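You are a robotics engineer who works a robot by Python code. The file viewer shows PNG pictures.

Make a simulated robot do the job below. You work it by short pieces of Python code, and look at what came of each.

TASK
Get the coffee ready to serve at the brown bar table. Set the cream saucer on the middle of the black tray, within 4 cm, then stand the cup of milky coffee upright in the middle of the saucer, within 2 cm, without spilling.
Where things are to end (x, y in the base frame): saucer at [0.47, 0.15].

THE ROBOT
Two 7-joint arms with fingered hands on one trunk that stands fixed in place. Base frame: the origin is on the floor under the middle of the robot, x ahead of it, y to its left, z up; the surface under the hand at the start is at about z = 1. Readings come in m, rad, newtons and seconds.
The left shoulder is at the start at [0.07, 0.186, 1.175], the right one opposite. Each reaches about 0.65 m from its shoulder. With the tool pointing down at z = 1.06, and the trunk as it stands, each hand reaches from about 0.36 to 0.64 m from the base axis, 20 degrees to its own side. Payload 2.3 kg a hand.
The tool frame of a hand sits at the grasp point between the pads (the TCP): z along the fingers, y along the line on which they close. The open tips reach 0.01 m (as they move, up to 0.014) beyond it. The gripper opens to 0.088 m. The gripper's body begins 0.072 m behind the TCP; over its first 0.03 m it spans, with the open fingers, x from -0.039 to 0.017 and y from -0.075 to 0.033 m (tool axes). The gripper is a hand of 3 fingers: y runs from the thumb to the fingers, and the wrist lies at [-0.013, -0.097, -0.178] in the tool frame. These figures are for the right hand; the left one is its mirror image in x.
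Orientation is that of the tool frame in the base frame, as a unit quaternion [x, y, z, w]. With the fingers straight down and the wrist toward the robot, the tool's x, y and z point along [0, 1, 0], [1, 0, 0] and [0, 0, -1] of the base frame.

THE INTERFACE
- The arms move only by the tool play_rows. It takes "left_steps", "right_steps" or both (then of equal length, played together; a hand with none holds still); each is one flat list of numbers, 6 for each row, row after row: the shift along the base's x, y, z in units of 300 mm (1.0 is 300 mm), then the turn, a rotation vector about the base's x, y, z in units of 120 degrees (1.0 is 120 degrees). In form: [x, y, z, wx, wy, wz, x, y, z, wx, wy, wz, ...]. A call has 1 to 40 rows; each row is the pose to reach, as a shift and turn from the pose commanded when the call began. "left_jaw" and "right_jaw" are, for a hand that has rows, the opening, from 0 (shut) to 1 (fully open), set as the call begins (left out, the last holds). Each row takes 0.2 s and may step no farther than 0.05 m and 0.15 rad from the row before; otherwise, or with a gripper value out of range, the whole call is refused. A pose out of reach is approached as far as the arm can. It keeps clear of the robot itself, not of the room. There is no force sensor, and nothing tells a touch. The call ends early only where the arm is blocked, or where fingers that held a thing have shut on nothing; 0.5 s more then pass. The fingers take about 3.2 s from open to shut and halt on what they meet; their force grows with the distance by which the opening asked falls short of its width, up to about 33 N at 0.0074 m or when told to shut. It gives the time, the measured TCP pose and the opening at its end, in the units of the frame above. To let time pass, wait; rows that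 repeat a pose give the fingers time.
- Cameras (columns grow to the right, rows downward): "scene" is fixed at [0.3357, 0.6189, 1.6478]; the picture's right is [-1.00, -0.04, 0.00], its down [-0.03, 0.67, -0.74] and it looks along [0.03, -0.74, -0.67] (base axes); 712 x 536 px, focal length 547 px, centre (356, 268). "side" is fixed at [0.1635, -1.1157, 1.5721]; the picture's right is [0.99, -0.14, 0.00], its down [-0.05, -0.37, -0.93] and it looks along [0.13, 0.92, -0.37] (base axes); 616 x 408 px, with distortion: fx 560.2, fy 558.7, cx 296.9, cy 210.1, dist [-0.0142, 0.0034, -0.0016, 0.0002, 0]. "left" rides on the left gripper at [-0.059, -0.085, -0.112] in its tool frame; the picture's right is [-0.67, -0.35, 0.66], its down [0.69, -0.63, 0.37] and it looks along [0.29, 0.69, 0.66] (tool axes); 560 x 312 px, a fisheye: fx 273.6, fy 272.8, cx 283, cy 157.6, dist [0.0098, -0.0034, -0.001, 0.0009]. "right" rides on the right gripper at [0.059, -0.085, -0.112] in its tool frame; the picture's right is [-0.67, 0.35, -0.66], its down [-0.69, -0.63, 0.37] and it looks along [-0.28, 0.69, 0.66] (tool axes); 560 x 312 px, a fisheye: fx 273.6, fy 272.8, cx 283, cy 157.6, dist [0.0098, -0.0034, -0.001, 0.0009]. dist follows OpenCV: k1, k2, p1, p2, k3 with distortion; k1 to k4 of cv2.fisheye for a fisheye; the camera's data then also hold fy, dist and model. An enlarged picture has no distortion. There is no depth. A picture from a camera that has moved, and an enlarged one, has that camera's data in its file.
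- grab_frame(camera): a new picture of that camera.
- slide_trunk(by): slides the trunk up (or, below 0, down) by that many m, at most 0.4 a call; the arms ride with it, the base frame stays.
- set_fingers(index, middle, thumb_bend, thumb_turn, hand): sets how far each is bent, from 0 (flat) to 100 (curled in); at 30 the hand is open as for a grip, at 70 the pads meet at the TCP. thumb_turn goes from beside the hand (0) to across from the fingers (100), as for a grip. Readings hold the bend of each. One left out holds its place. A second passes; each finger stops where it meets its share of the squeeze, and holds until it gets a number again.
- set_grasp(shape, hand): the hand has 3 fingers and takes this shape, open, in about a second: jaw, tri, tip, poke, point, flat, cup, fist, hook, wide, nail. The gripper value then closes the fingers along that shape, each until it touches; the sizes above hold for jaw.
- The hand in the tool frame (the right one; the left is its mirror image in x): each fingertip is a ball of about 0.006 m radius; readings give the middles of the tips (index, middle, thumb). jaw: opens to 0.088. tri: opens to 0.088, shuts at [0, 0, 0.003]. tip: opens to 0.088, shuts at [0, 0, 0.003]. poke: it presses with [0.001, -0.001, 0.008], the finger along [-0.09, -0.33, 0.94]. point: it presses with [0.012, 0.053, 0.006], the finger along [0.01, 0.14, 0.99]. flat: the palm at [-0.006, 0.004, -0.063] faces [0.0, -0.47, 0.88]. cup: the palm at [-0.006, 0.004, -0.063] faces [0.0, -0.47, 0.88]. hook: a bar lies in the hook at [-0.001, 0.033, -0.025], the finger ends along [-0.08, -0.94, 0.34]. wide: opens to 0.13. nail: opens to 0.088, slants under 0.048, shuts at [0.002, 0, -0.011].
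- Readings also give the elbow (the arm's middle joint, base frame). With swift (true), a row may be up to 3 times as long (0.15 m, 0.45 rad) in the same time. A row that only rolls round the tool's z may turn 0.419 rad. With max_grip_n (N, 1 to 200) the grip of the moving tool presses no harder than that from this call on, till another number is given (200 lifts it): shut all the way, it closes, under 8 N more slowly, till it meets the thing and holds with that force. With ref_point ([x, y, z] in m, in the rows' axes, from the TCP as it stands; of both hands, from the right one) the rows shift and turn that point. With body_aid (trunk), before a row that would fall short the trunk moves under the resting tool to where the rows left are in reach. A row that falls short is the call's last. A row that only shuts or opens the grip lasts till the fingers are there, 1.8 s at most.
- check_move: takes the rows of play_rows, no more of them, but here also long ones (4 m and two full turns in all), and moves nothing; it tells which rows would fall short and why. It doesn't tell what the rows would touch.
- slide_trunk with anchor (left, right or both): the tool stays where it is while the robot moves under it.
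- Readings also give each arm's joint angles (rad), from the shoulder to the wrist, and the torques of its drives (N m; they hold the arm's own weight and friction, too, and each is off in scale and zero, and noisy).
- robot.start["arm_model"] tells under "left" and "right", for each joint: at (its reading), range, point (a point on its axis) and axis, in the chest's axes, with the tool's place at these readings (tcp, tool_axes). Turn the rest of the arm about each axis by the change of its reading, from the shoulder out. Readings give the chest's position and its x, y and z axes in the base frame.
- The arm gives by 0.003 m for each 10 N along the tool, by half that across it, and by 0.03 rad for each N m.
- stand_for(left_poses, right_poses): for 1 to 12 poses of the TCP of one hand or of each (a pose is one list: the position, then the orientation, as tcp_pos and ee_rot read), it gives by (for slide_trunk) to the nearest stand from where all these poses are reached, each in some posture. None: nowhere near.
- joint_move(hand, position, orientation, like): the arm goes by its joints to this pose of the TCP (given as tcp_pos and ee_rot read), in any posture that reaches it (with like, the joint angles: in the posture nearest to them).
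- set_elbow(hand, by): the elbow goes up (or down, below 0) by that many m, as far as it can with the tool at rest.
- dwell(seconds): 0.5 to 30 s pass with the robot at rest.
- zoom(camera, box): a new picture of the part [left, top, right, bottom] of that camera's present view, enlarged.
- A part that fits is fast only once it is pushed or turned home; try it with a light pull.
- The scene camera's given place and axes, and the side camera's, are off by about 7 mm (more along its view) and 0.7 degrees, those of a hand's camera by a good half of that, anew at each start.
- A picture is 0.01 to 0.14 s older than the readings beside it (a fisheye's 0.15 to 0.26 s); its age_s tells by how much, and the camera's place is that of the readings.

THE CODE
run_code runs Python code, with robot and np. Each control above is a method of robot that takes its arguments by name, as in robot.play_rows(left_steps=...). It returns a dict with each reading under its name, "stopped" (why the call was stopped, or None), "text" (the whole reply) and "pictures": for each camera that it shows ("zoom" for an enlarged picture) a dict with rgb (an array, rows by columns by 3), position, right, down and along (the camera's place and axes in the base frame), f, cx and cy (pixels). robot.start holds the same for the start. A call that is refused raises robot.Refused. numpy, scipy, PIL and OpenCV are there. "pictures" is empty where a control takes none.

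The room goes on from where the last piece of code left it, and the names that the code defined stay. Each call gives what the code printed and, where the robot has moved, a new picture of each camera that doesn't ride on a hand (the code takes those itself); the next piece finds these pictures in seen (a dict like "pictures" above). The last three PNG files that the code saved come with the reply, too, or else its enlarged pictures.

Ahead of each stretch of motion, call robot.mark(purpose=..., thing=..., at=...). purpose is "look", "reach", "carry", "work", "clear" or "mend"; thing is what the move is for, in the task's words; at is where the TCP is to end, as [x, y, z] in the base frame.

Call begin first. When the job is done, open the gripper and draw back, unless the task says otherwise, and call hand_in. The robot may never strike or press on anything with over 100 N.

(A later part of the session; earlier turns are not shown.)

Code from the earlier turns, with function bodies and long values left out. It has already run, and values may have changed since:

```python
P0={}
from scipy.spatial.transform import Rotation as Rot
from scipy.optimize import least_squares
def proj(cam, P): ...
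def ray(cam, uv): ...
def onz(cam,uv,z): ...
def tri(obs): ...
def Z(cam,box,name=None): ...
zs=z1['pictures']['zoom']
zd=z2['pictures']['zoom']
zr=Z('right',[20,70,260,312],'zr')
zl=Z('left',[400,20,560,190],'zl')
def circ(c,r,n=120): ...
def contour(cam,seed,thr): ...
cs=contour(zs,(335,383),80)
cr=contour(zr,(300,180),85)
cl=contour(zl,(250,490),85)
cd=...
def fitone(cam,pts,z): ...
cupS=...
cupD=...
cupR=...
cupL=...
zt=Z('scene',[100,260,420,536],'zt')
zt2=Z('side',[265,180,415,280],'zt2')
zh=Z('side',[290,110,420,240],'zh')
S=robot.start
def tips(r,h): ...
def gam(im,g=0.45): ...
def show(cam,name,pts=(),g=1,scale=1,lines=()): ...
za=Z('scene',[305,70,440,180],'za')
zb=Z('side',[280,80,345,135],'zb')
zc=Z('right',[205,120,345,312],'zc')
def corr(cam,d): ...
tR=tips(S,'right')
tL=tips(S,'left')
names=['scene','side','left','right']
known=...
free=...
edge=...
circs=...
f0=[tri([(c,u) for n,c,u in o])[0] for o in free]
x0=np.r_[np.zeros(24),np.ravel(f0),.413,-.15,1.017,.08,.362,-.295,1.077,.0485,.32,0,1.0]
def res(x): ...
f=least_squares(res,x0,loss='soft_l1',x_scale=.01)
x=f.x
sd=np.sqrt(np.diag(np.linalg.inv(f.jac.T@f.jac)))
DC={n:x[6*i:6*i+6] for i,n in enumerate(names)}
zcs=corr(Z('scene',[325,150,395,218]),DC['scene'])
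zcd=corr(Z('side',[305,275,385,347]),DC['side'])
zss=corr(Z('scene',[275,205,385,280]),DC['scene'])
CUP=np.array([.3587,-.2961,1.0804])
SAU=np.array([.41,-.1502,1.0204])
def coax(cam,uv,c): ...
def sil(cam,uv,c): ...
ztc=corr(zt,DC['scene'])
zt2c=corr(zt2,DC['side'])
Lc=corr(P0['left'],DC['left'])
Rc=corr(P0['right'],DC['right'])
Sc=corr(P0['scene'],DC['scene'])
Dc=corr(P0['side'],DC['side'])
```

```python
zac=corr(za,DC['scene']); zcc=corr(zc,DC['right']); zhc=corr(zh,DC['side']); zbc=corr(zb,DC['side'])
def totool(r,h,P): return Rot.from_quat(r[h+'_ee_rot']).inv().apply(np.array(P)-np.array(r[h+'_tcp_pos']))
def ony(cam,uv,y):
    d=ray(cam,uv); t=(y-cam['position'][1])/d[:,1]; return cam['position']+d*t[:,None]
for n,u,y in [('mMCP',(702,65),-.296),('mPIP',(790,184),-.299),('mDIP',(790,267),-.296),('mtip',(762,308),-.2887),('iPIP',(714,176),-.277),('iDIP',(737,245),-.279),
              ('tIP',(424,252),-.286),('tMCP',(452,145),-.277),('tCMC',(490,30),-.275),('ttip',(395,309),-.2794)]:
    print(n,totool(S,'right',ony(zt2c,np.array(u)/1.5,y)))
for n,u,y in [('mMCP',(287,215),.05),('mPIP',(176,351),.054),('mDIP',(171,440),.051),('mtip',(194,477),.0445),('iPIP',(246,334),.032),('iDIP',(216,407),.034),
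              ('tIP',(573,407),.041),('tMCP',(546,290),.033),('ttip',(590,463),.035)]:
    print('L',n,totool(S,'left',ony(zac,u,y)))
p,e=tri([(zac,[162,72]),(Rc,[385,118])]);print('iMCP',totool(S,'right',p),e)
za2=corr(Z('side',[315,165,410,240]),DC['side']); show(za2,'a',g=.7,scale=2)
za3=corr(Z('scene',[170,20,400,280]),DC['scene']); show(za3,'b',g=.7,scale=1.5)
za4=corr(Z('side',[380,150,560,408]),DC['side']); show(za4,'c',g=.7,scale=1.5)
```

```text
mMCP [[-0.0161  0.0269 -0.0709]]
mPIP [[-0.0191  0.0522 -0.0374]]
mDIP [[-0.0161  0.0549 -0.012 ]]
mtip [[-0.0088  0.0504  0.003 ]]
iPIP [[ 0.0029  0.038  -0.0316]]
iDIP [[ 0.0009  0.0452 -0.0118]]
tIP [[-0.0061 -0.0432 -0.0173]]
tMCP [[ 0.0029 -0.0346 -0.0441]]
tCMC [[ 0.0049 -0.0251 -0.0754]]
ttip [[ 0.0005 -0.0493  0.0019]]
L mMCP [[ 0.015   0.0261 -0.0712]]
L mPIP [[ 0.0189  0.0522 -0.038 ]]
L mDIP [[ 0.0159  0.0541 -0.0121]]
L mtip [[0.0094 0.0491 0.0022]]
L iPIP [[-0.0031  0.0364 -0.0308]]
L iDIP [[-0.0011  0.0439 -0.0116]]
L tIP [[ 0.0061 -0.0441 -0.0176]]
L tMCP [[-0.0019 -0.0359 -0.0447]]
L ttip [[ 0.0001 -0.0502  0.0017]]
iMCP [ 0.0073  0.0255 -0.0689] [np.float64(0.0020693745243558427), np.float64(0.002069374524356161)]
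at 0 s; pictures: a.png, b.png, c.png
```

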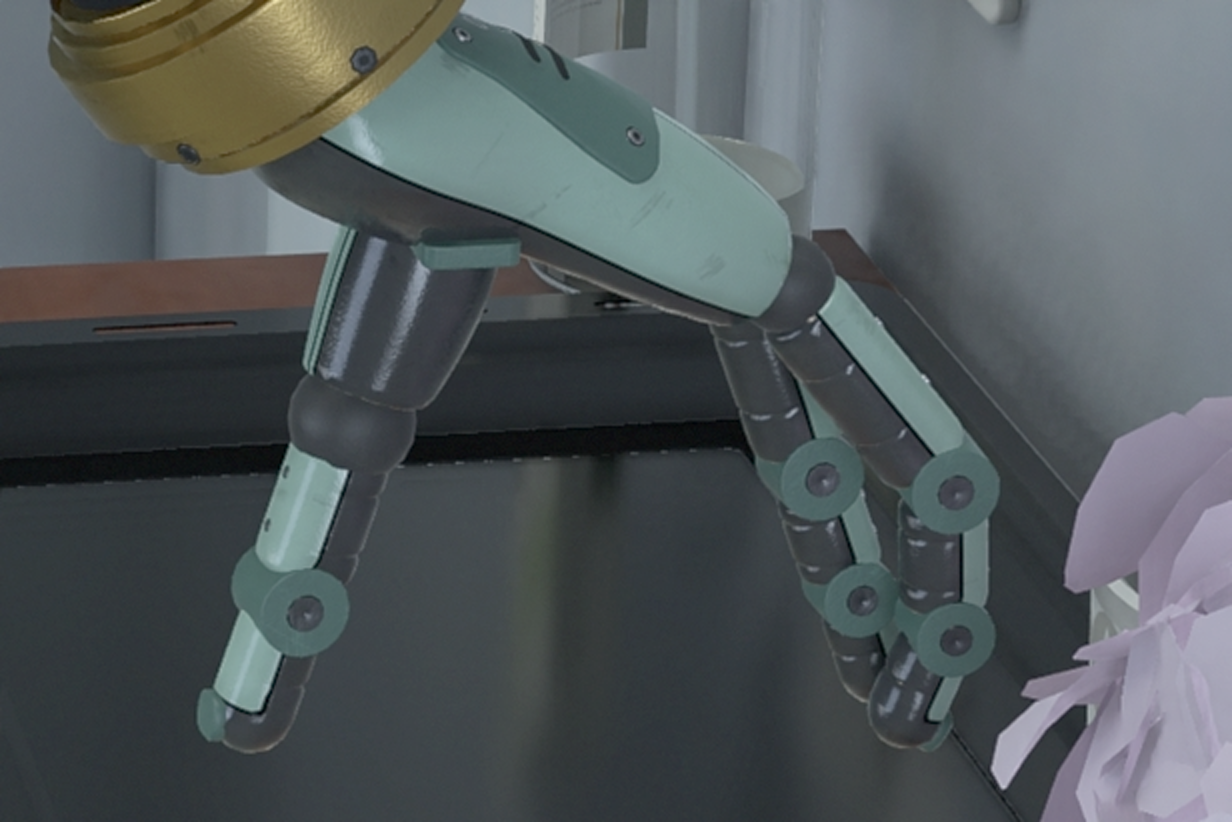

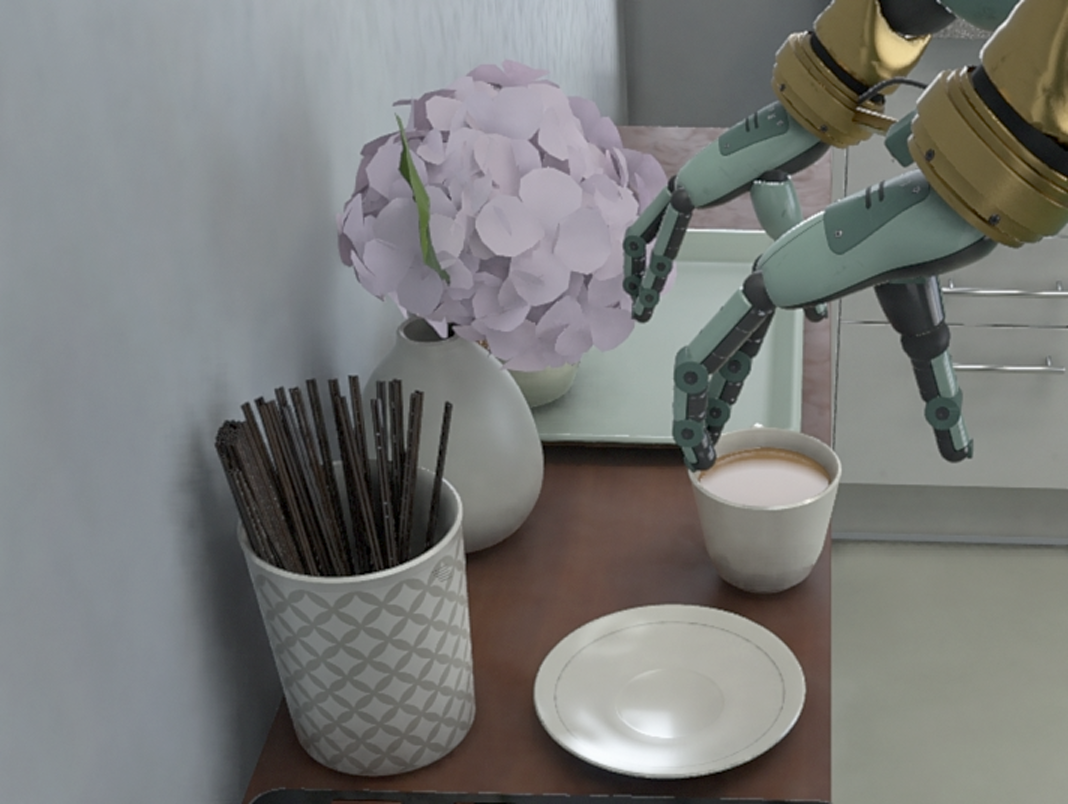

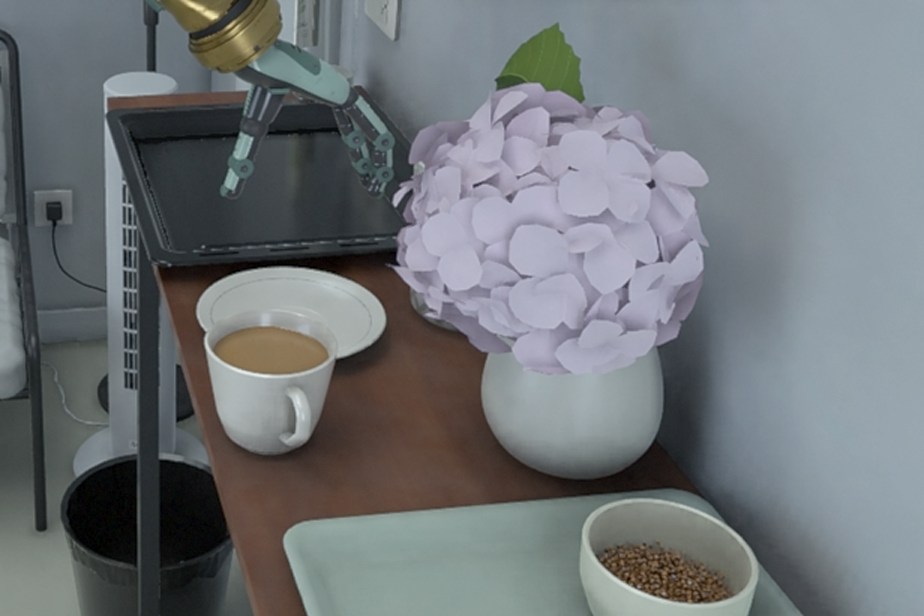

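```python
AM=S['arm_model']; CH=np.array(S['chest position']); CA=np.array(S['chest axes']).T
def fk(h,q,ch=CH):
    m=AM[h]; R=np.eye(3); t=np.zeros(3); pts=[]
    for i in range(7):
        a=np.array(m['axis'][i]); p=np.array(m['point'][i]); pts.append(R@p+t)
        Ri=Rot.from_rotvec(a/np.linalg.norm(a)*(q[i]-m['at'][i])).as_matrix()
        t=t+R@(p-Ri@p); R=R@Ri
    return ch+CA@(R@np.array(m['tcp'])+t), Rot.from_matrix(CA@R@np.array(m['tool_axes']).T), ch+np.array(pts)@CA.T
def ik(h,p,R,q0,ch=CH,w=.01):
    rg=np.array(AM[h]['range'])
    def r(q):
        P,Q,_=fk(h,q,ch); return np.r_[(P-p)*5,(Q*R.inv()).as_rotvec(),w*(q-q0)]
    f=least_squares(r,np.clip(q0,rg[:,0]+.051,rg[:,1]-.051),bounds=(rg[:,0]+.05,rg[:,1]-.05),max_nfev=40)
    return f.x,np.linalg.norm(f.fun[:6])
def oriB(az,al):
    az,al=np.radians([az,al]); o=np.array([np.cos(az),np.sin(az),0]); U=np.array([0,0,1.])
    z=-np.cos(al)*o-np.sin(al)*U; y=np.sin(al)*o-np.cos(al)*U
    return Rot.from_matrix(np.c_[np.cross(y,z),y,z]),o
def rows_to(p0,R0,poses):
    out=[]
    for p,R in poses: out+=list((np.array(p)-p0)/.3)+list((R*R0.inv()).as_rotvec()/np.radians(120))
    return [float(v) for v in out]
cmd={h:(np.array(S[h+'_tcp_pos']),Rot.from_quat(S[h+'_ee_rot'])) for h in('left','right')}
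print('flower',tri([(za3,[508/1.5,218/1.5]),(za4,[550/1.5,228/1.5])]))
for h,azs in (('left',(150,165,180)),('right',(180,200,215))):
    for az in azs:
        R,o=oriB(az,40); p=np.r_[SAU[:2],1.015]+.07*o; p2=np.array([.468,.149,1.018])+.07*o
        sg=1 if h=='left' else -1
        a=az if h=='left' else az-360
        poses=[(cmd[h][0]+(p+[0,0,.08]-cmd[h][0])*s,oriB(a*s,90-50*s)[0]) for s in (.25,.5,.75,1)]+[(p,R),(p+[0,0,.08],R),(p2+[0,0,.08],R),(p2,R)]
        r=robot.check_move(**{h+'_steps':rows_to(*cmd[h],poses)})
        print(h,az,r['text'])
        q=np.array(S[h+'_joint angles'])
        for P,Q in poses:
            q,e=ik(h,P,Q,q); print('   ',q.round(2),round(e,3),fk(h,q)[2][3])
```

```text
flower (array([ 0.5208, -0.3804,  1.2021]), [np.float64(0.0007301360483847773), np.float64(0.0007301360483846016)])
left 150 every row is in reach
left fingertips at the last pose, as now bent (base frame): [[0.382, 0.204, 0.979], [0.375, 0.192, 0.977], [0.434, 0.168, 1.055]]
    [ 2.59 -0.06  1.36  1.07  2.15  1.92 -1.46] 0.0 [0.1921 0.1509 1.3659]
    [ 2.46 -0.18  1.25  0.95  2.39  1.9  -0.8 ] 0.0 [0.214  0.1245 1.3424]
    [ 2.46 -0.15  1.15  1.22  2.59  1.49 -0.06] 0.0 [0.2167 0.132  1.3426]
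    [ 2.61 -0.35  0.98  1.42  2.71  0.97  0.67] 0.0 [0.1851 0.09   1.3484]
    [ 2.32 -0.35  1.02  1.54  2.25  0.83  1.  ] 0.0 [0.23   0.0895 1.3076]
    [ 2.43 -0.26  1.18  1.43  2.37  1.1   0.88] 0.0 [0.2171 0.108  1.3325]
    [2.57 0.83 0.78 1.92 2.1  1.2  0.27] 0.0 [0.1737 0.3444 1.3056]
    [2.39 0.84 0.67 2.04 1.86 0.95 0.4 ] 0.0 [0.1938 0.3476 1.2821]
left 165 left hand would fall short: row 4 (row 4: the arm would meet the robot's body; short by 0.025 m and 0.297 rad; another posture of the arm reaches the last pose; with body_aid the robot looks for a place from which the rows are in reach)
left fingertips at the last pose, as now bent (base frame): [[0.371, 0.181, 0.979], [0.367, 0.167, 0.977], [0.431, 0.159, 1.055]]
    [ 2.59 -0.1   1.36  1.03  2.16  1.95 -1.4 ] 0.0 [0.1912 0.1424 1.3647]
    [ 2.46 -0.23  1.25  0.89  2.43  1.93 -0.67] 0.0 [0.2118 0.1131 1.3397]
    [ 2.49 -0.23  1.13  1.17  2.65  1.48  0.14] 0.0 [0.2091 0.1153 1.3428]
    [ 2.17 -0.35  1.47  1.24  1.98  1.41  1.3 ] 0.003 [0.2418 0.0865 1.2892]
    [ 1.83 -0.35  1.47  1.37  1.62  1.41  1.46] 0.001 [0.2701 0.0865 1.2251]
    [ 2.03 -0.35  1.62  1.24  1.79  1.55  1.34] 0.001 [0.2546 0.0864 1.267 ]
    [1.97 0.89 1.59 1.98 1.76 1.62 0.84] 0.0 [0.2181 0.3504 1.2375]
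    [1.78 0.94 1.47 2.1  1.53 1.43 0.91] 0.0 [0.2198 0.3582 1.2041]
left 180 left hand would fall short: row 4, 5, 6 (row 4: the arm would meet the robot's body; short by 0.058 m and 0.733 rad; another posture of the arm reaches the last pose; with body_aid the robot looks for a place from which the rows are in reach)
left fingertips at the last pose, as now bent (base frame): [[0.366, 0.155, 0.979], [0.366, 0.141, 0.977], [0.429, 0.15, 1.055]]
    [ 2.62 -0.15  1.29  0.97  2.23  1.96 -1.38] 0.0 [0.186  0.1314 1.3651]
    [ 2.48 -0.3   1.18  0.79  2.51  1.95 -0.57] 0.0 [0.2071 0.0977 1.336 ]
    [ 2.53 -0.33  1.06  1.06  2.76  1.49  0.3 ] 0.0 [0.1988 0.0928 1.34  ]
    [ 2.08 -0.35  1.57  1.26  1.85  1.47  1.59] 0.131 [0.25   0.0864 1.2758]
    [ 1.72 -0.35  1.57  1.36  1.48  1.49  1.7 ] 0.13 [0.274  0.0864 1.2054]
    [ 2.08 -0.35  1.57  1.26  1.84  1.47  1.59] 0.131 [0.2503 0.0864 1.2751]
    [2.07 0.75 1.47 1.97 1.79 1.57 1.21] 0.0 [0.2314 0.3256 1.2604]
    [1.89 0.78 1.34 2.09 1.55 1.4  1.31] 0.0 [0.2411 0.331  1.2256]
right 180 right hand would fall short: row 1, 2, 3, 4, 5, 6, 7, 8 (row 1: the arm would meet the robot's body; short by 0.032 m and 0.611 rad; no clear posture reaches the last pose from here; it does with the tool turned by [0.175, 0.0, 0.192] rad about the base axes; with body_aid the robot looks for a place from which the rows are in reach)
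right fingertips at the last pose, as now bent (base frame): [[0.367, 0.145, 0.979], [0.368, 0.159, 0.977], [0.431, 0.15, 1.055]]
    [ 2.92 -0.35 -0.51  1.74  0.3  -0.98  0.29] 0.009 [ 0.1377 -0.1169  1.3835]
    [ 2.83 -0.35 -0.45  1.68  0.26 -1.25  1.15] 0.0 [ 0.1555 -0.1158  1.3764]
    [ 2.92 -0.35 -0.36  1.9   0.45 -1.18  1.87] 0.02 [ 0.1388 -0.114   1.3821]
    [ 2.92 -0.35 -0.09  2.03  0.53 -0.86  2.81] 0.216 [ 0.1397 -0.1084  1.3798]
    [ 2.87 -0.26  0.14  2.39  0.65 -0.27  2.75] 0.0 [ 0.15   -0.1228  1.3809]
    [ 2.92 -0.35 -0.09  2.03  0.53 -0.86  2.81] 0.216 [ 0.1397 -0.1084  1.3798]
    [ 2.79 -0.35  0.6   1.82  0.8  -0.36  2.95] 0.604 [ 0.1588 -0.0942  1.3661]
    [ 2.5  -0.35  0.65  1.83  0.76 -0.07  2.95] 0.567 [ 0.2093 -0.0934  1.3325]
right 200 right hand would fall short: row 1, 2, 3, 4, 5, 6, 7, 8 (row 1: the arm would meet the robot's body; short by 0.027 m and 0.524 rad; another posture of the arm reaches the last pose; with body_aid the robot looks for a place from which the rows are in reach)
right fingertips at the last pose, as now bent (base frame): [[0.375, 0.112, 0.979], [0.371, 0.125, 0.977], [0.433, 0.138, 1.055]]
    [ 2.91 -0.35 -0.55  1.75  0.37 -0.96  0.13] 0.0 [ 0.1388 -0.1177  1.3834]
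    [ 2.8  -0.35 -0.52  1.68  0.31 -1.21  0.9 ] 0.0 [ 0.1616 -0.1172  1.3742]
    [ 2.85 -0.35 -0.48  1.88  0.48 -1.2   1.5 ] 0.0 [ 0.1511 -0.1164  1.3785]
    [ 2.92 -0.35 -0.35  2.15  0.75 -0.91  2.03] 0.131 [ 0.1389 -0.1138  1.3821]
    [ 2.82 -0.21 -0.12  2.4   0.99 -0.38  1.85] 0.0 [ 0.1624 -0.1398  1.3802]
    [ 2.92 -0.35 -0.35  2.15  0.75 -0.91  2.03] 0.131 [ 0.1389 -0.1138  1.3821]
    [ 2.75 -0.35  0.53  1.61  0.45 -0.67  2.95] 0.387 [ 0.1691 -0.0955  1.3616]
    [ 2.5  -0.35  0.55  1.67  0.39 -0.4   2.95] 0.386 [ 0.2108 -0.0952  1.3322]
right 215 right hand would fall short: row 1, 7, 8 (row 1: the arm would meet the robot's body; short by 0.023 m and 0.454 rad; another posture of the arm reaches the last pose; with body_aid the robot looks for a place from which the rows are in reach)
right fingertips at the last pose, as now bent (base frame): [[0.388, 0.089, 0.979], [0.381, 0.1, 0.977], [0.437, 0.129, 1.055]]
    [ 2.89 -0.35 -0.6   1.74  0.44 -0.97  0.01] 0.0 [ 0.1433 -0.1185  1.3821]
    [ 2.76 -0.35 -0.59  1.65  0.37 -1.2   0.71] 0.0 [ 0.1692 -0.1184  1.3709]
    [ 2.76 -0.35 -0.59  1.8   0.54 -1.24  1.22] 0.0 [ 0.1694 -0.1185  1.3709]
    [ 2.92 -0.35 -0.45  2.16  0.77 -0.95  1.68] 0.022 [ 0.1382 -0.1158  1.383 ]
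    [ 2.73 -0.18 -0.3   2.31  1.   -0.53  1.45] 0.0 [ 0.1798 -0.1498  1.3734]
    [ 2.92 -0.35 -0.45  2.16  0.77 -0.95  1.68] 0.022 [ 0.1382 -0.1158  1.383 ]
    [ 2.65 -0.35  0.54  1.42  0.2  -0.84  2.95] 0.208 [ 0.1865 -0.0953  1.3511]
    [ 2.44 -0.35  0.54  1.51  0.12 -0.58  2.95] 0.228 [ 0.2208 -0.0954  1.3228]
at 0 s; pictures: scene, side
```

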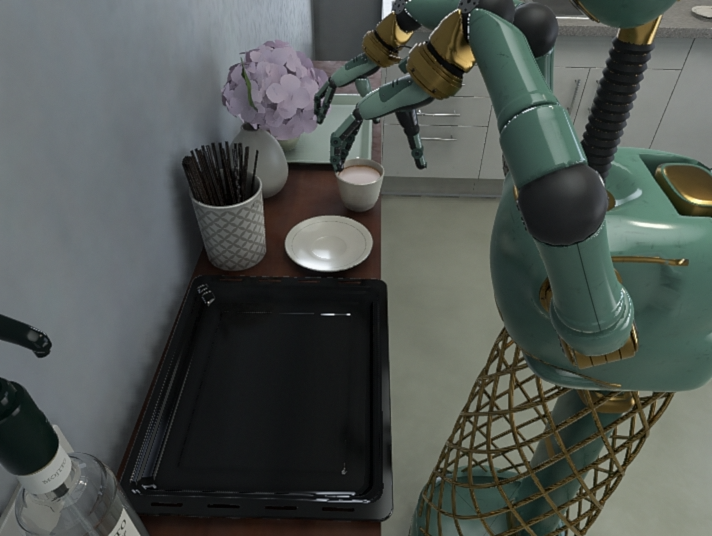

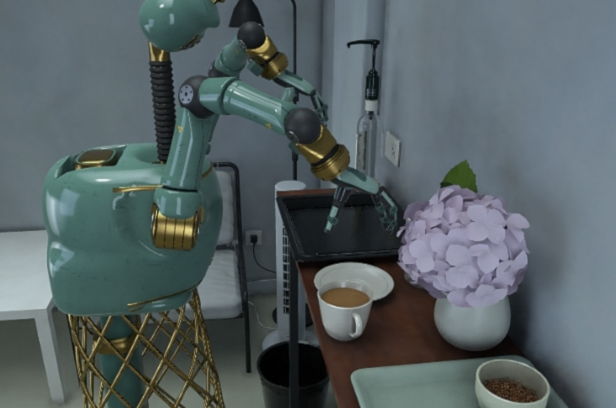

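```python
def ease(n,ramp=.25):
    t=(np.arange(n)+.5)/n; v=np.minimum(1,np.minimum(t,1-t)/ramp); v=np.sin(v*np.pi/2)**1.5
    return np.cumsum(v)/v.sum()
def maxstep(h,poses):
    p,R=cmd[h]; a=b=0
    for P,Q in poses:
        a=max(a,np.linalg.norm(P-p)); b=max(b,(Q*R.inv()).magnitude()); p,R=P,Q
    return a,b
def check(h,poses): return robot.check_move(**{h+'_steps':rows_to(*cmd[h],poses)})['text']
def play(h,poses,jaw=None,**kw):
    global last
    a={h+'_steps':rows_to(*cmd[h],poses)}
    if jaw is not None: a[h+'_jaw']=jaw
    r=robot.play_rows(**a,**kw); last=r
    cmd[h]=(np.array(poses[-1][0]),poses[-1][1])
    print('stopped:',r['stopped'],'t',r['time'],'err',np.array(r[h+'_tcp_pos'])-cmd[h][0],(Rot.from_quat(r[h+'_ee_rot'])*cmd[h][1].inv()).as_rotvec())
    print('open',r[h+'_opening'],r[h+'_bend'],r[h+'_fingertips'],'q',r[h+'_joint angles'],'tau',r[h+'_joint torques'])
    return r
def bez(pts,s):
    pts=[np.array(p,float) for p in pts]
    while len(pts)>1: pts=[a+(b-a)*s for a,b in zip(pts,pts[1:])]
    return pts[0]
AZ=140; AL=34
RG,o=oriB(AZ,AL); FT=np.array([.002,.021,.006])
def tcp_for(r,z,c=SAU,R=RG,ft=FT): return np.r_[c[:2],z]+r*o-R.apply(ft)
pre=tcp_for(.094,1.024); g=tcp_for(.071,1.008); TR=np.array([.468,.149,1.003])
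p0=cmd['left'][0]
path=[(bez([p0,p0+[.02,-.04,-.05],pre+[0,0,.09],pre],s),oriB(AZ*s,90+(AL-90)*s)[0]) for s in ease(27)]
print(pre,g,maxstep('left',path))
rest=[(g,RG),(g+[0,0,.07],RG),(tcp_for(.071,1.08,TR),RG),(tcp_for(.071,1.011,TR),RG)]
print(check('left',path+rest))
q=np.array(S['left_joint angles'])
HP=np.array([[.015,.0265,-.071],[-.008,.0255,-.069],[.013,.04,-.031],[.01,.031,-.006],[.002,.021,.006],[-.059,-.085,-.112],[.013,-.097,-.178]])
for i,(P,Q) in enumerate(path+rest):
    q,e=ik('left',P,Q,q)
    if i%3==2 or i>24: print(i,q.round(2),round(e,3),'MCP',P+Q.apply(HP[1]),'cam',P+Q.apply(HP[5]),'wrist',P+Q.apply(HP[6]))
```

```text
[ 0.3445 -0.0926  1.0448] [ 0.3621 -0.1074  1.0288] (np.float64(0.015228558751110606), 0.12520960366935846)
every row is in reach
left fingertips at the last pose, as now bent (base frame): [[0.402, 0.213, 0.99], [0.393, 0.202, 0.988], [0.44, 0.174, 1.072]]
2 [ 2.67  0.23  1.51  1.34  2.    1.76 -1.95] 0.0 MCP [0.3573 0.0253 1.3615] cam [ 0.2523 -0.0338  1.4078] wrist [0.2369 0.0373 1.4741]
5 [ 2.63  0.06  1.43  1.17  2.07  1.86 -1.75] 0.0 MCP [0.3702 0.0197 1.3377] cam [ 0.2905 -0.0637  1.3957] wrist [0.2633 0.0031 1.4628]
8 [ 2.55 -0.09  1.35  0.99  2.17  1.94 -1.45] 0.0 MCP [0.378  0.0141 1.301 ] cam [ 0.3386 -0.0857  1.3728] wrist [ 0.2974 -0.0263  1.4396]
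11 [ 2.46 -0.14  1.3   0.95  2.3   1.9  -1.07] 0.0 MCP [0.3751 0.0085 1.2584] cam [ 0.3776 -0.0893  1.3426] wrist [ 0.3232 -0.0396  1.4078]
14 [ 2.4  -0.11  1.25  1.1   2.42  1.71 -0.64] 0.0 MCP [0.362  0.0009 1.2115] cam [ 0.3999 -0.0778  1.3066] wrist [ 0.3333 -0.0408  1.3689]
17 [ 2.39 -0.05  1.19  1.36  2.48  1.39 -0.22] 0.0 MCP [ 0.3414 -0.01    1.1621] cam [ 0.4015 -0.0573  1.2661] wrist [ 0.3248 -0.0371  1.3244]
20 [ 2.44 -0.07  1.08  1.63  2.46  0.98  0.23] 0.0 MCP [ 0.3174 -0.0244  1.1119] cam [ 0.3826 -0.0354  1.2227] wrist [ 0.2997 -0.0358  1.2758]
23 [ 2.55 -0.2   0.95  1.79  2.45  0.64  0.61] 0.0 MCP [ 0.2993 -0.0371  1.0727] cam [ 0.3561 -0.0213  1.1875] wrist [ 0.2725 -0.0403  1.2358]
25 [ 2.6  -0.25  0.92  1.83  2.45  0.55  0.72] 0.0 MCP [ 0.2951 -0.0403  1.0628] cam [ 0.3482 -0.0184  1.1785] wrist [ 0.2651 -0.0424  1.2254]
26 [ 2.6  -0.26  0.92  1.83  2.45  0.55  0.72] 0.0 MCP [ 0.2949 -0.0405  1.0622] cam [ 0.3477 -0.0183  1.1779] wrist [ 0.2646 -0.0426  1.2247]
27 [ 2.5  -0.33  0.88  1.7   2.44  0.56  0.7 ] 0.0 MCP [ 0.3125 -0.0553  1.0462] cam [ 0.3653 -0.0331  1.1619] wrist [ 0.2822 -0.0574  1.2087]
28 [ 2.58 -0.2   1.01  1.6   2.52  0.82  0.59] 0.0 MCP [ 0.3125 -0.0553  1.1162] cam [ 0.3653 -0.0331  1.2319] wrist [ 0.2822 -0.0574  1.2787]
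29 [ 2.71  0.8   0.51  1.88  2.26  1.   -0.12] 0.0 MCP [0.3705 0.2439 1.1182] cam [0.4233 0.2661 1.2339] wrist [0.3402 0.2418 1.2807]
30 [ 2.56  0.8   0.41  1.99  2.09  0.74 -0.04] 0.0 MCP [0.3705 0.2439 1.0492] cam [0.4233 0.2661 1.1649] wrist [0.3402 0.2418 1.2117]
at 0 s; pictures: scene, side
```

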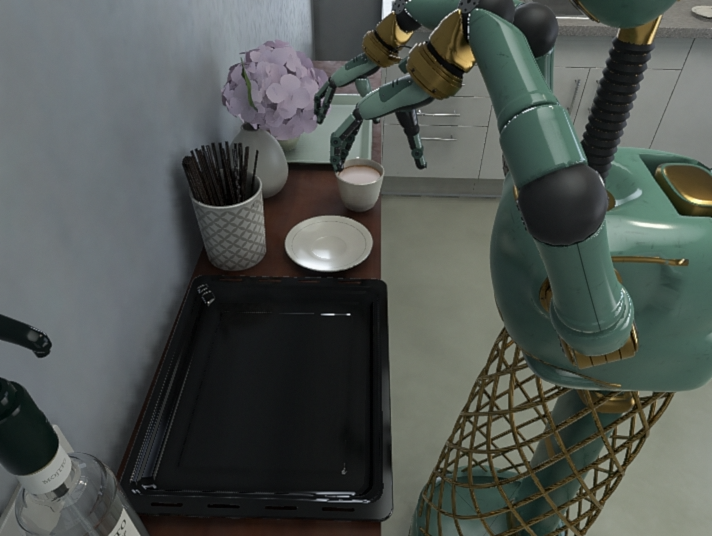

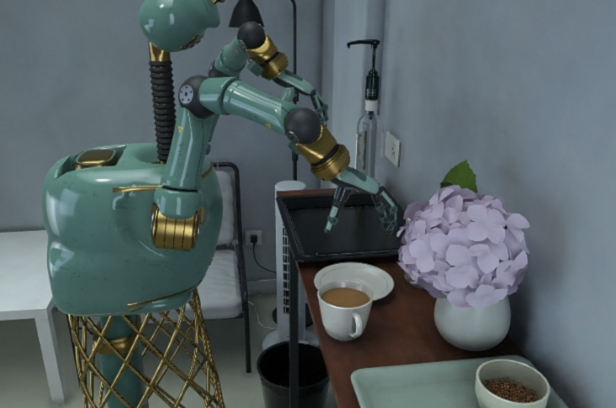

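```python
robot.mark(purpose='reach',thing='cream saucer',at=[float(v) for v in pre])
r=play('left',path,jaw=.34)
print(r['text'])
def grab(c): return robot.grab_frame(camera=c)['pictures'][c]
def ZC(c,box): return corr(Z(c,box),DC[c])
# hand-camera correction, carried in the tool frame
RL0=Rot.from_quat(S['left_ee_rot'])
def corrL(cam,r):
    Q=Rot.from_quat(r['left_ee_rot'])*RL0.inv(); return corr(cam,np.r_[Q.apply(DC['left'][:3]),Q.apply(DC['left'][3:])])
a1=ZC('scene',[310,175,450,295]); b1=ZC('side',[270,205,400,310]); c1=corrL(grab('left'),r)
T=tips(r,'left'); print(T)
show(a1,'a',g=.7,scale=1.5,pts=[T,circ(SAU,.0795)]); show(b1,'b',g=.7,scale=2,pts=[T,circ(SAU,.0795)]); show(c1,'c',g=.7,scale=2,pts=[T,circ(SAU,.0795)])
```

```text
stopped: None t 6.5 err [-0.0017  0.0028 -0.0006] [ 0.0071 -0.001  -0.0008]
open 0.0289 [57.0, 56.0, 57.0, 100.0] [[-0.0054, 0.021, 0.0031], [0.0093, 0.0208, 0.0035], [-0.0003, -0.0211, 0.0024]] q [2.559, -0.206, 0.974, 1.868, 2.292, 0.592, 0.859] tau [4.35, 3.24, 1.01, -1.45, -0.11, -0.12, 0.01]
time: 6.5
left_tcp_pos: [0.3428, -0.0898, 1.0442]
left_ee_rot: [-0.372, 0.802, -0.423, 0.2]
left_opening: 0.0289
left_shape: jaw
left_bend: [57.0, 56.0, 57.0, 100.0]
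left_fingertips: [[-0.0054, 0.021, 0.0031], [0.0093, 0.0208, 0.0035], [-0.0003, -0.0211, 0.0024]]
left_joint angles: [2.559, -0.206, 0.974, 1.868, 2.292, 0.592, 0.859]
left_joint torques: [4.35, 3.24, 1.01, -1.45, -0.11, -0.12, 0.01]
left_elbow: [0.2036, 0.1176, 1.3533]
right_tcp_pos: [0.3809, -0.2792, 1.1943]
right_ee_rot: [0.707, 0.707, 0.0, -0.001]
right_opening: 0.0877
right_shape: jaw
right_bend: [30.0, 30.0, 30.0, 97.0]
right_fingertips: [[0.0053, 0.0491, 0.0025], [-0.0088, 0.0504, 0.0032], [0.0005, -0.0495, 0.0008]]
right_joint angles: [2.971, -0.241, -0.737, 1.813, 0.846, -0.955, -1.007]
right_joint torques: [3.86, -1.13, -0.87, -2.09, 0.23, 0.15, 0.03]
right_elbow: [0.1244, -0.1466, 1.396]
left joints allow a turn about the tool's z of: [0.175, -4.363]
trunk travel left (down, up): [-0.733, 0.107]
chest position: [0.0046, -0.0014, 1.1751]
chest axes: [[1.0, 0.0, -0.0037], [0.0, 1.0, 0.0017], [0.0037, -0.0017, 1.0]]
[[ 0.3393 -0.0796  1.0251]
 [ 0.3302 -0.0912  1.025 ]
 [ 0.3535 -0.0986  1.0603]]
at 6 s; pictures: scene, side, a.png, b.png, c.png
```

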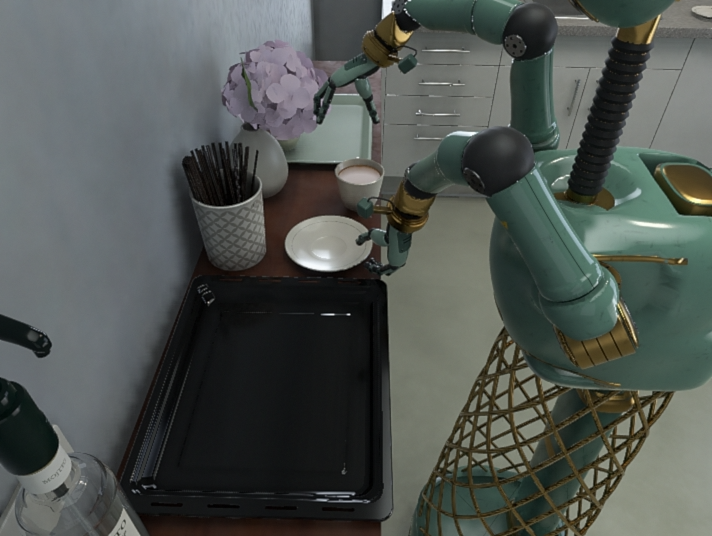

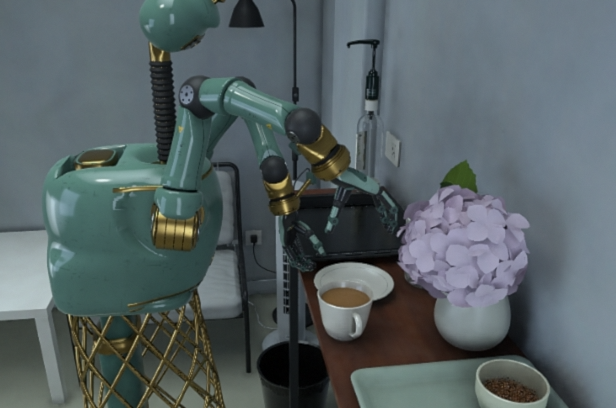

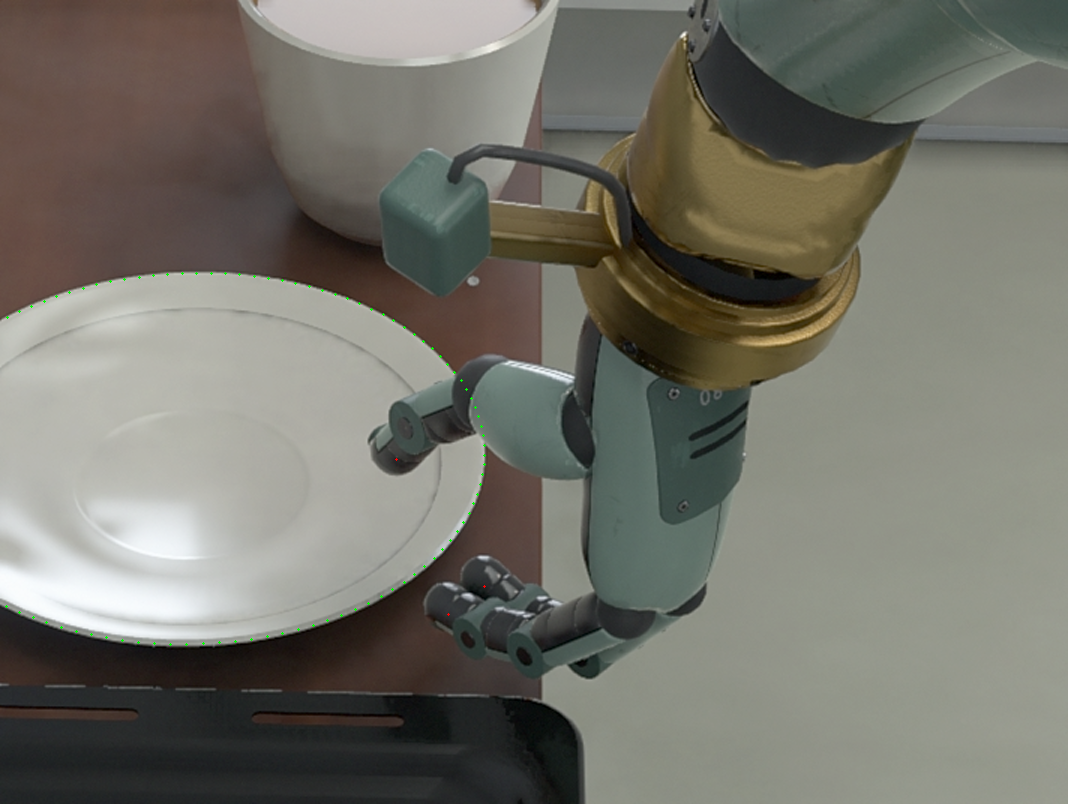

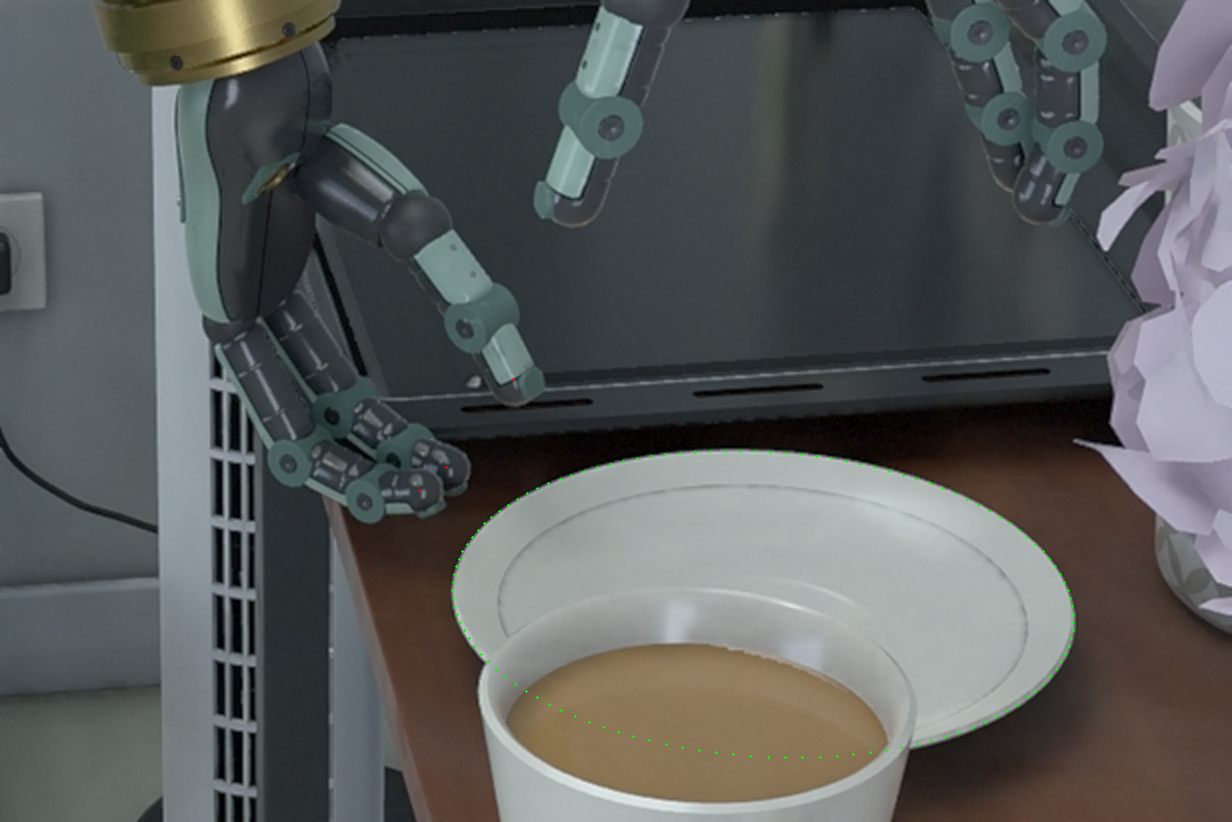

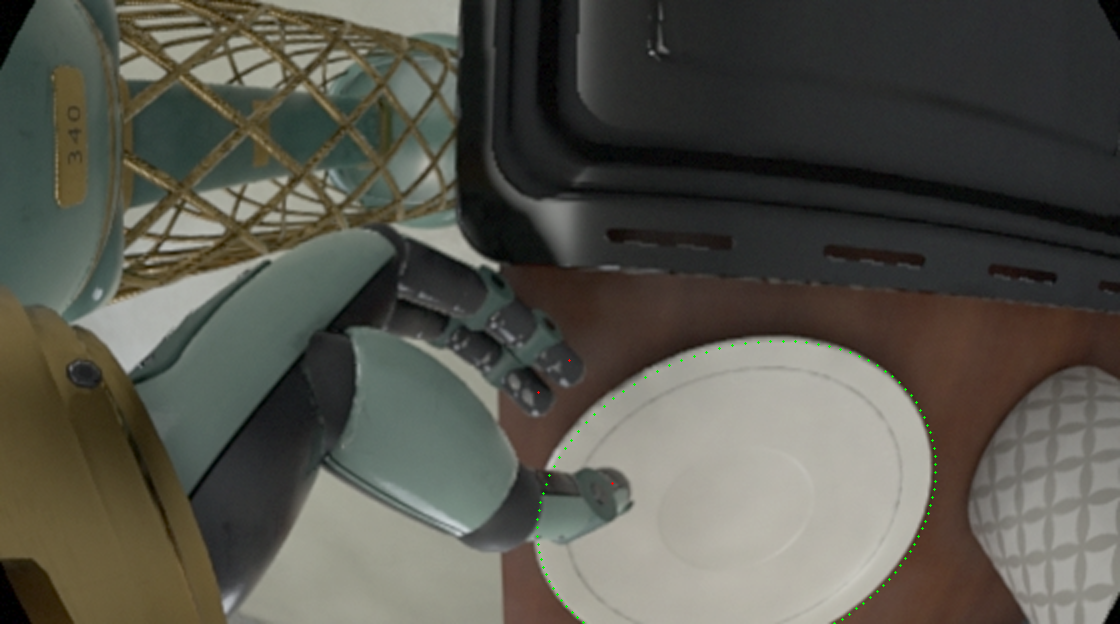

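```python
def t3(ua=None,ub=None,uc=None):
    ob=[]
    if ua is not None: ob.append((a1,np.array(ua)/1.5))
    if ub is not None: ob.append((b1,np.array(ub)/2))
    if uc is not None: ob.append((c1,np.array(uc)/2))
    p,e=tri(ob); return p,cmd['left'][1].inv().apply(p-cmd['left'][0]),np.round(e,4)
print('itip',t3((447,605),(448,465),(565,366)))
print('mtip',t3((483,578),(422,490),(534,397)))
print('ttip',t3((394,450),(517,381),(607,490)))
print('mPIP',t3((590,655),(300,458)))
print('mDIP',t3((527,607),(377,493),(507,370)))
print('iDIP',t3((480,627),(410,450),(538,340)))
print('iPIP',t3((535,643),(345,407),(490,300)))
print('iMCP',t3((625,610),None,(385,258)))
print('mMCP',t3((680,588),(232,318)))
print('tMCP',t3((485,388),(417,225),(495,505)))
print('tIP',t3((420,417),(482,315),(590,495)))
print(cmd['left'][0]+cmd['left'][1].apply(r['left_fingertips']))
b2=ZC('side',[285,245,345,290]); show(b2,'b',g=.55,scale=2)
c2=corr(Z('right',[0,80,90,200]),DC['right']); show(c2,'c',g=.6,scale=1.5)
```

```text
itip (array([ 0.3391, -0.0813,  1.0266]), array([-0.0052,  0.0214,  0.0008]), array([0.0003, 0.0005, 0.0007]))
mtip (array([ 0.33  , -0.093 ,  1.0258]), array([0.0096, 0.0217, 0.0017]), array([0.0003, 0.0006, 0.0009]))
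ttip (array([ 0.3536, -0.1013,  1.0607]), array([ 0.0008, -0.0203,  0.0015]), array([0.0004, 0.0006, 0.001 ]))
mPIP (array([ 0.3021, -0.0668,  1.0237]), array([ 0.0075,  0.0449, -0.0289]), array([0.0008, 0.0008]))
mDIP (array([ 0.3194, -0.0863,  1.022 ]), array([ 0.0112,  0.0319, -0.0066]), array([0.0007, 0.0001, 0.0006]))
iDIP (array([ 0.3305, -0.0729,  1.0272]), array([-0.0061,  0.0276, -0.0095]), array([0.0005, 0.0001, 0.0005]))
iPIP (array([ 0.3163, -0.0593,  1.0343]), array([-0.0074,  0.0327, -0.0298]), array([0.0009, 0.0017, 0.0008]))
iMCP (array([ 0.2967, -0.0431,  1.0601]), array([-0.0072,  0.0255, -0.0653]), array([0.0004, 0.0004]))
mMCP (array([ 0.2836, -0.0523,  1.06  ]), array([ 0.0082,  0.0279, -0.0686]), array([0.0009, 0.0009]))
tMCP (array([ 0.3308, -0.08  ,  1.0978]), array([-0.0009, -0.0336, -0.045 ]), array([0.001 , 0.0004, 0.0006]))
tIP (array([ 0.3472, -0.0926,  1.0768]), array([-0.0018, -0.0277, -0.0162]), array([0.0017, 0.0012, 0.0016]))
[[ 0.3409 -0.0826  1.0256]
 [ 0.3318 -0.0941  1.0256]
 [ 0.3552 -0.1012  1.0609]]
at 6 s; pictures: b.png, c.png
```

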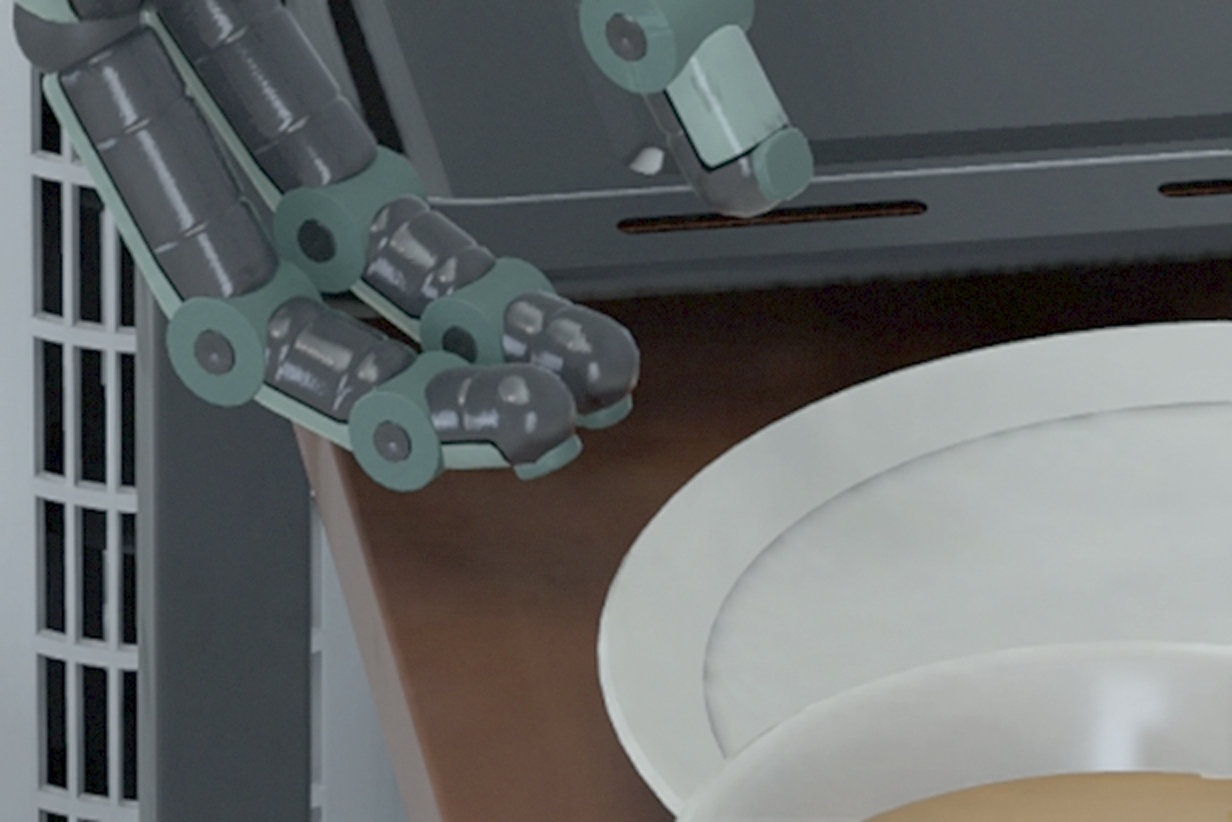

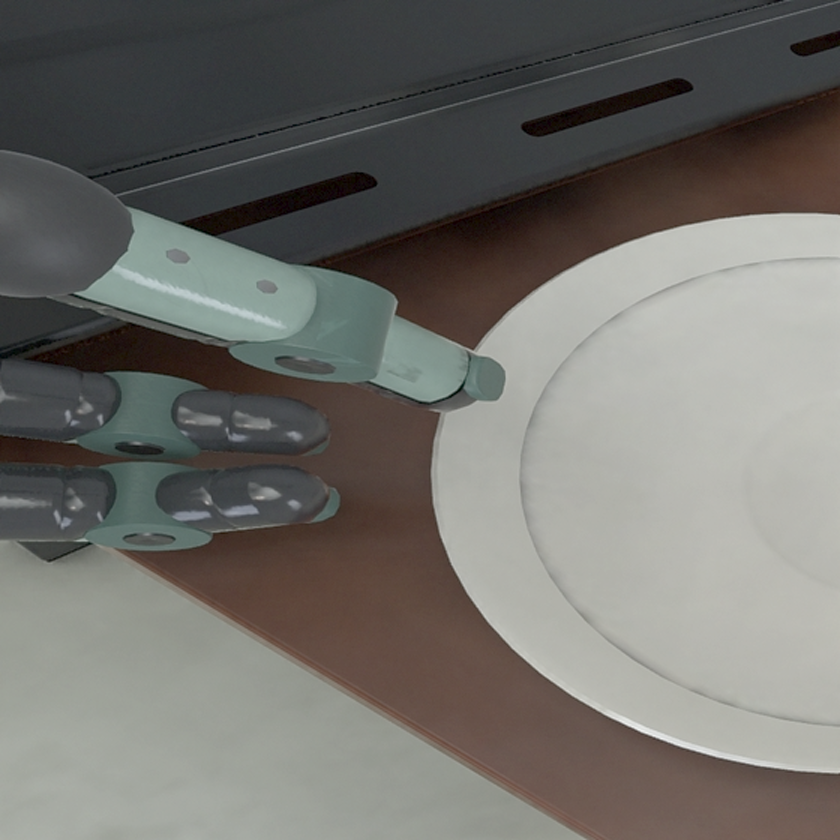

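```python
FT=np.array([.002,.021,.0033])
cur=cmd['left'][0]+cmd['left'][1].apply(FT); r0=np.linalg.norm(cur[:2]-SAU[:2]); print(cur,r0)
path=[]
for s in ease(8,.35):
    R=oriB(AZ,34+6*min(1,s*1.5))[0]; rr,zz=bez([[r0,cur[2]],[.091,1.009],[.085,1.0088],[.0695,1.0088]],s)
    path.append((tcp_for(rr,zz,R=R,ft=FT),R))
robot.mark(purpose='reach',thing='cream saucer',at=[float(v) for v in path[-1][0]])
r=play('left',path)
T=tips(r,'left'); print(T)
a1=ZC('scene',[325,215,415,285]); b1=ZC('side',[290,240,370,300]); c2=corr(Z('right',[0,80,90,200]),DC['right'])
show(a1,'a',g=.6,scale=1.5,pts=[T,circ(SAU,.0795)]); show(b1,'b',g=.55,scale=2,pts=[T,circ(SAU,.0795)]); show(c2,'c',g=.6,scale=1.5,pts=[T,circ(SAU,.0795)])
```

```text
[ 0.3363 -0.0883  1.0255] 0.09623840144589861
stopped: None t 8.6 err [-0.0035  0.001  -0.0002] [ 0.0042  0.0092 -0.0037]
open 0.0289 [57.0, 57.0, 57.0, 100.0] [[-0.0054, 0.021, 0.0031], [0.0096, 0.0198, 0.0028], [-0.0003, -0.0211, 0.0024]] q [2.32, -0.26, 1.011, 1.559, 2.302, 0.84, 0.717] tau [3.21, 1.53, 0.46, -1.79, -0.26, -0.13, -0.05]
[[ 0.3577 -0.0986  1.0088]
 [ 0.3485 -0.1104  1.01  ]
 [ 0.375  -0.1198  1.0413]]
at 9 s; pictures: scene, side, a.png, b.png, c.png
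```

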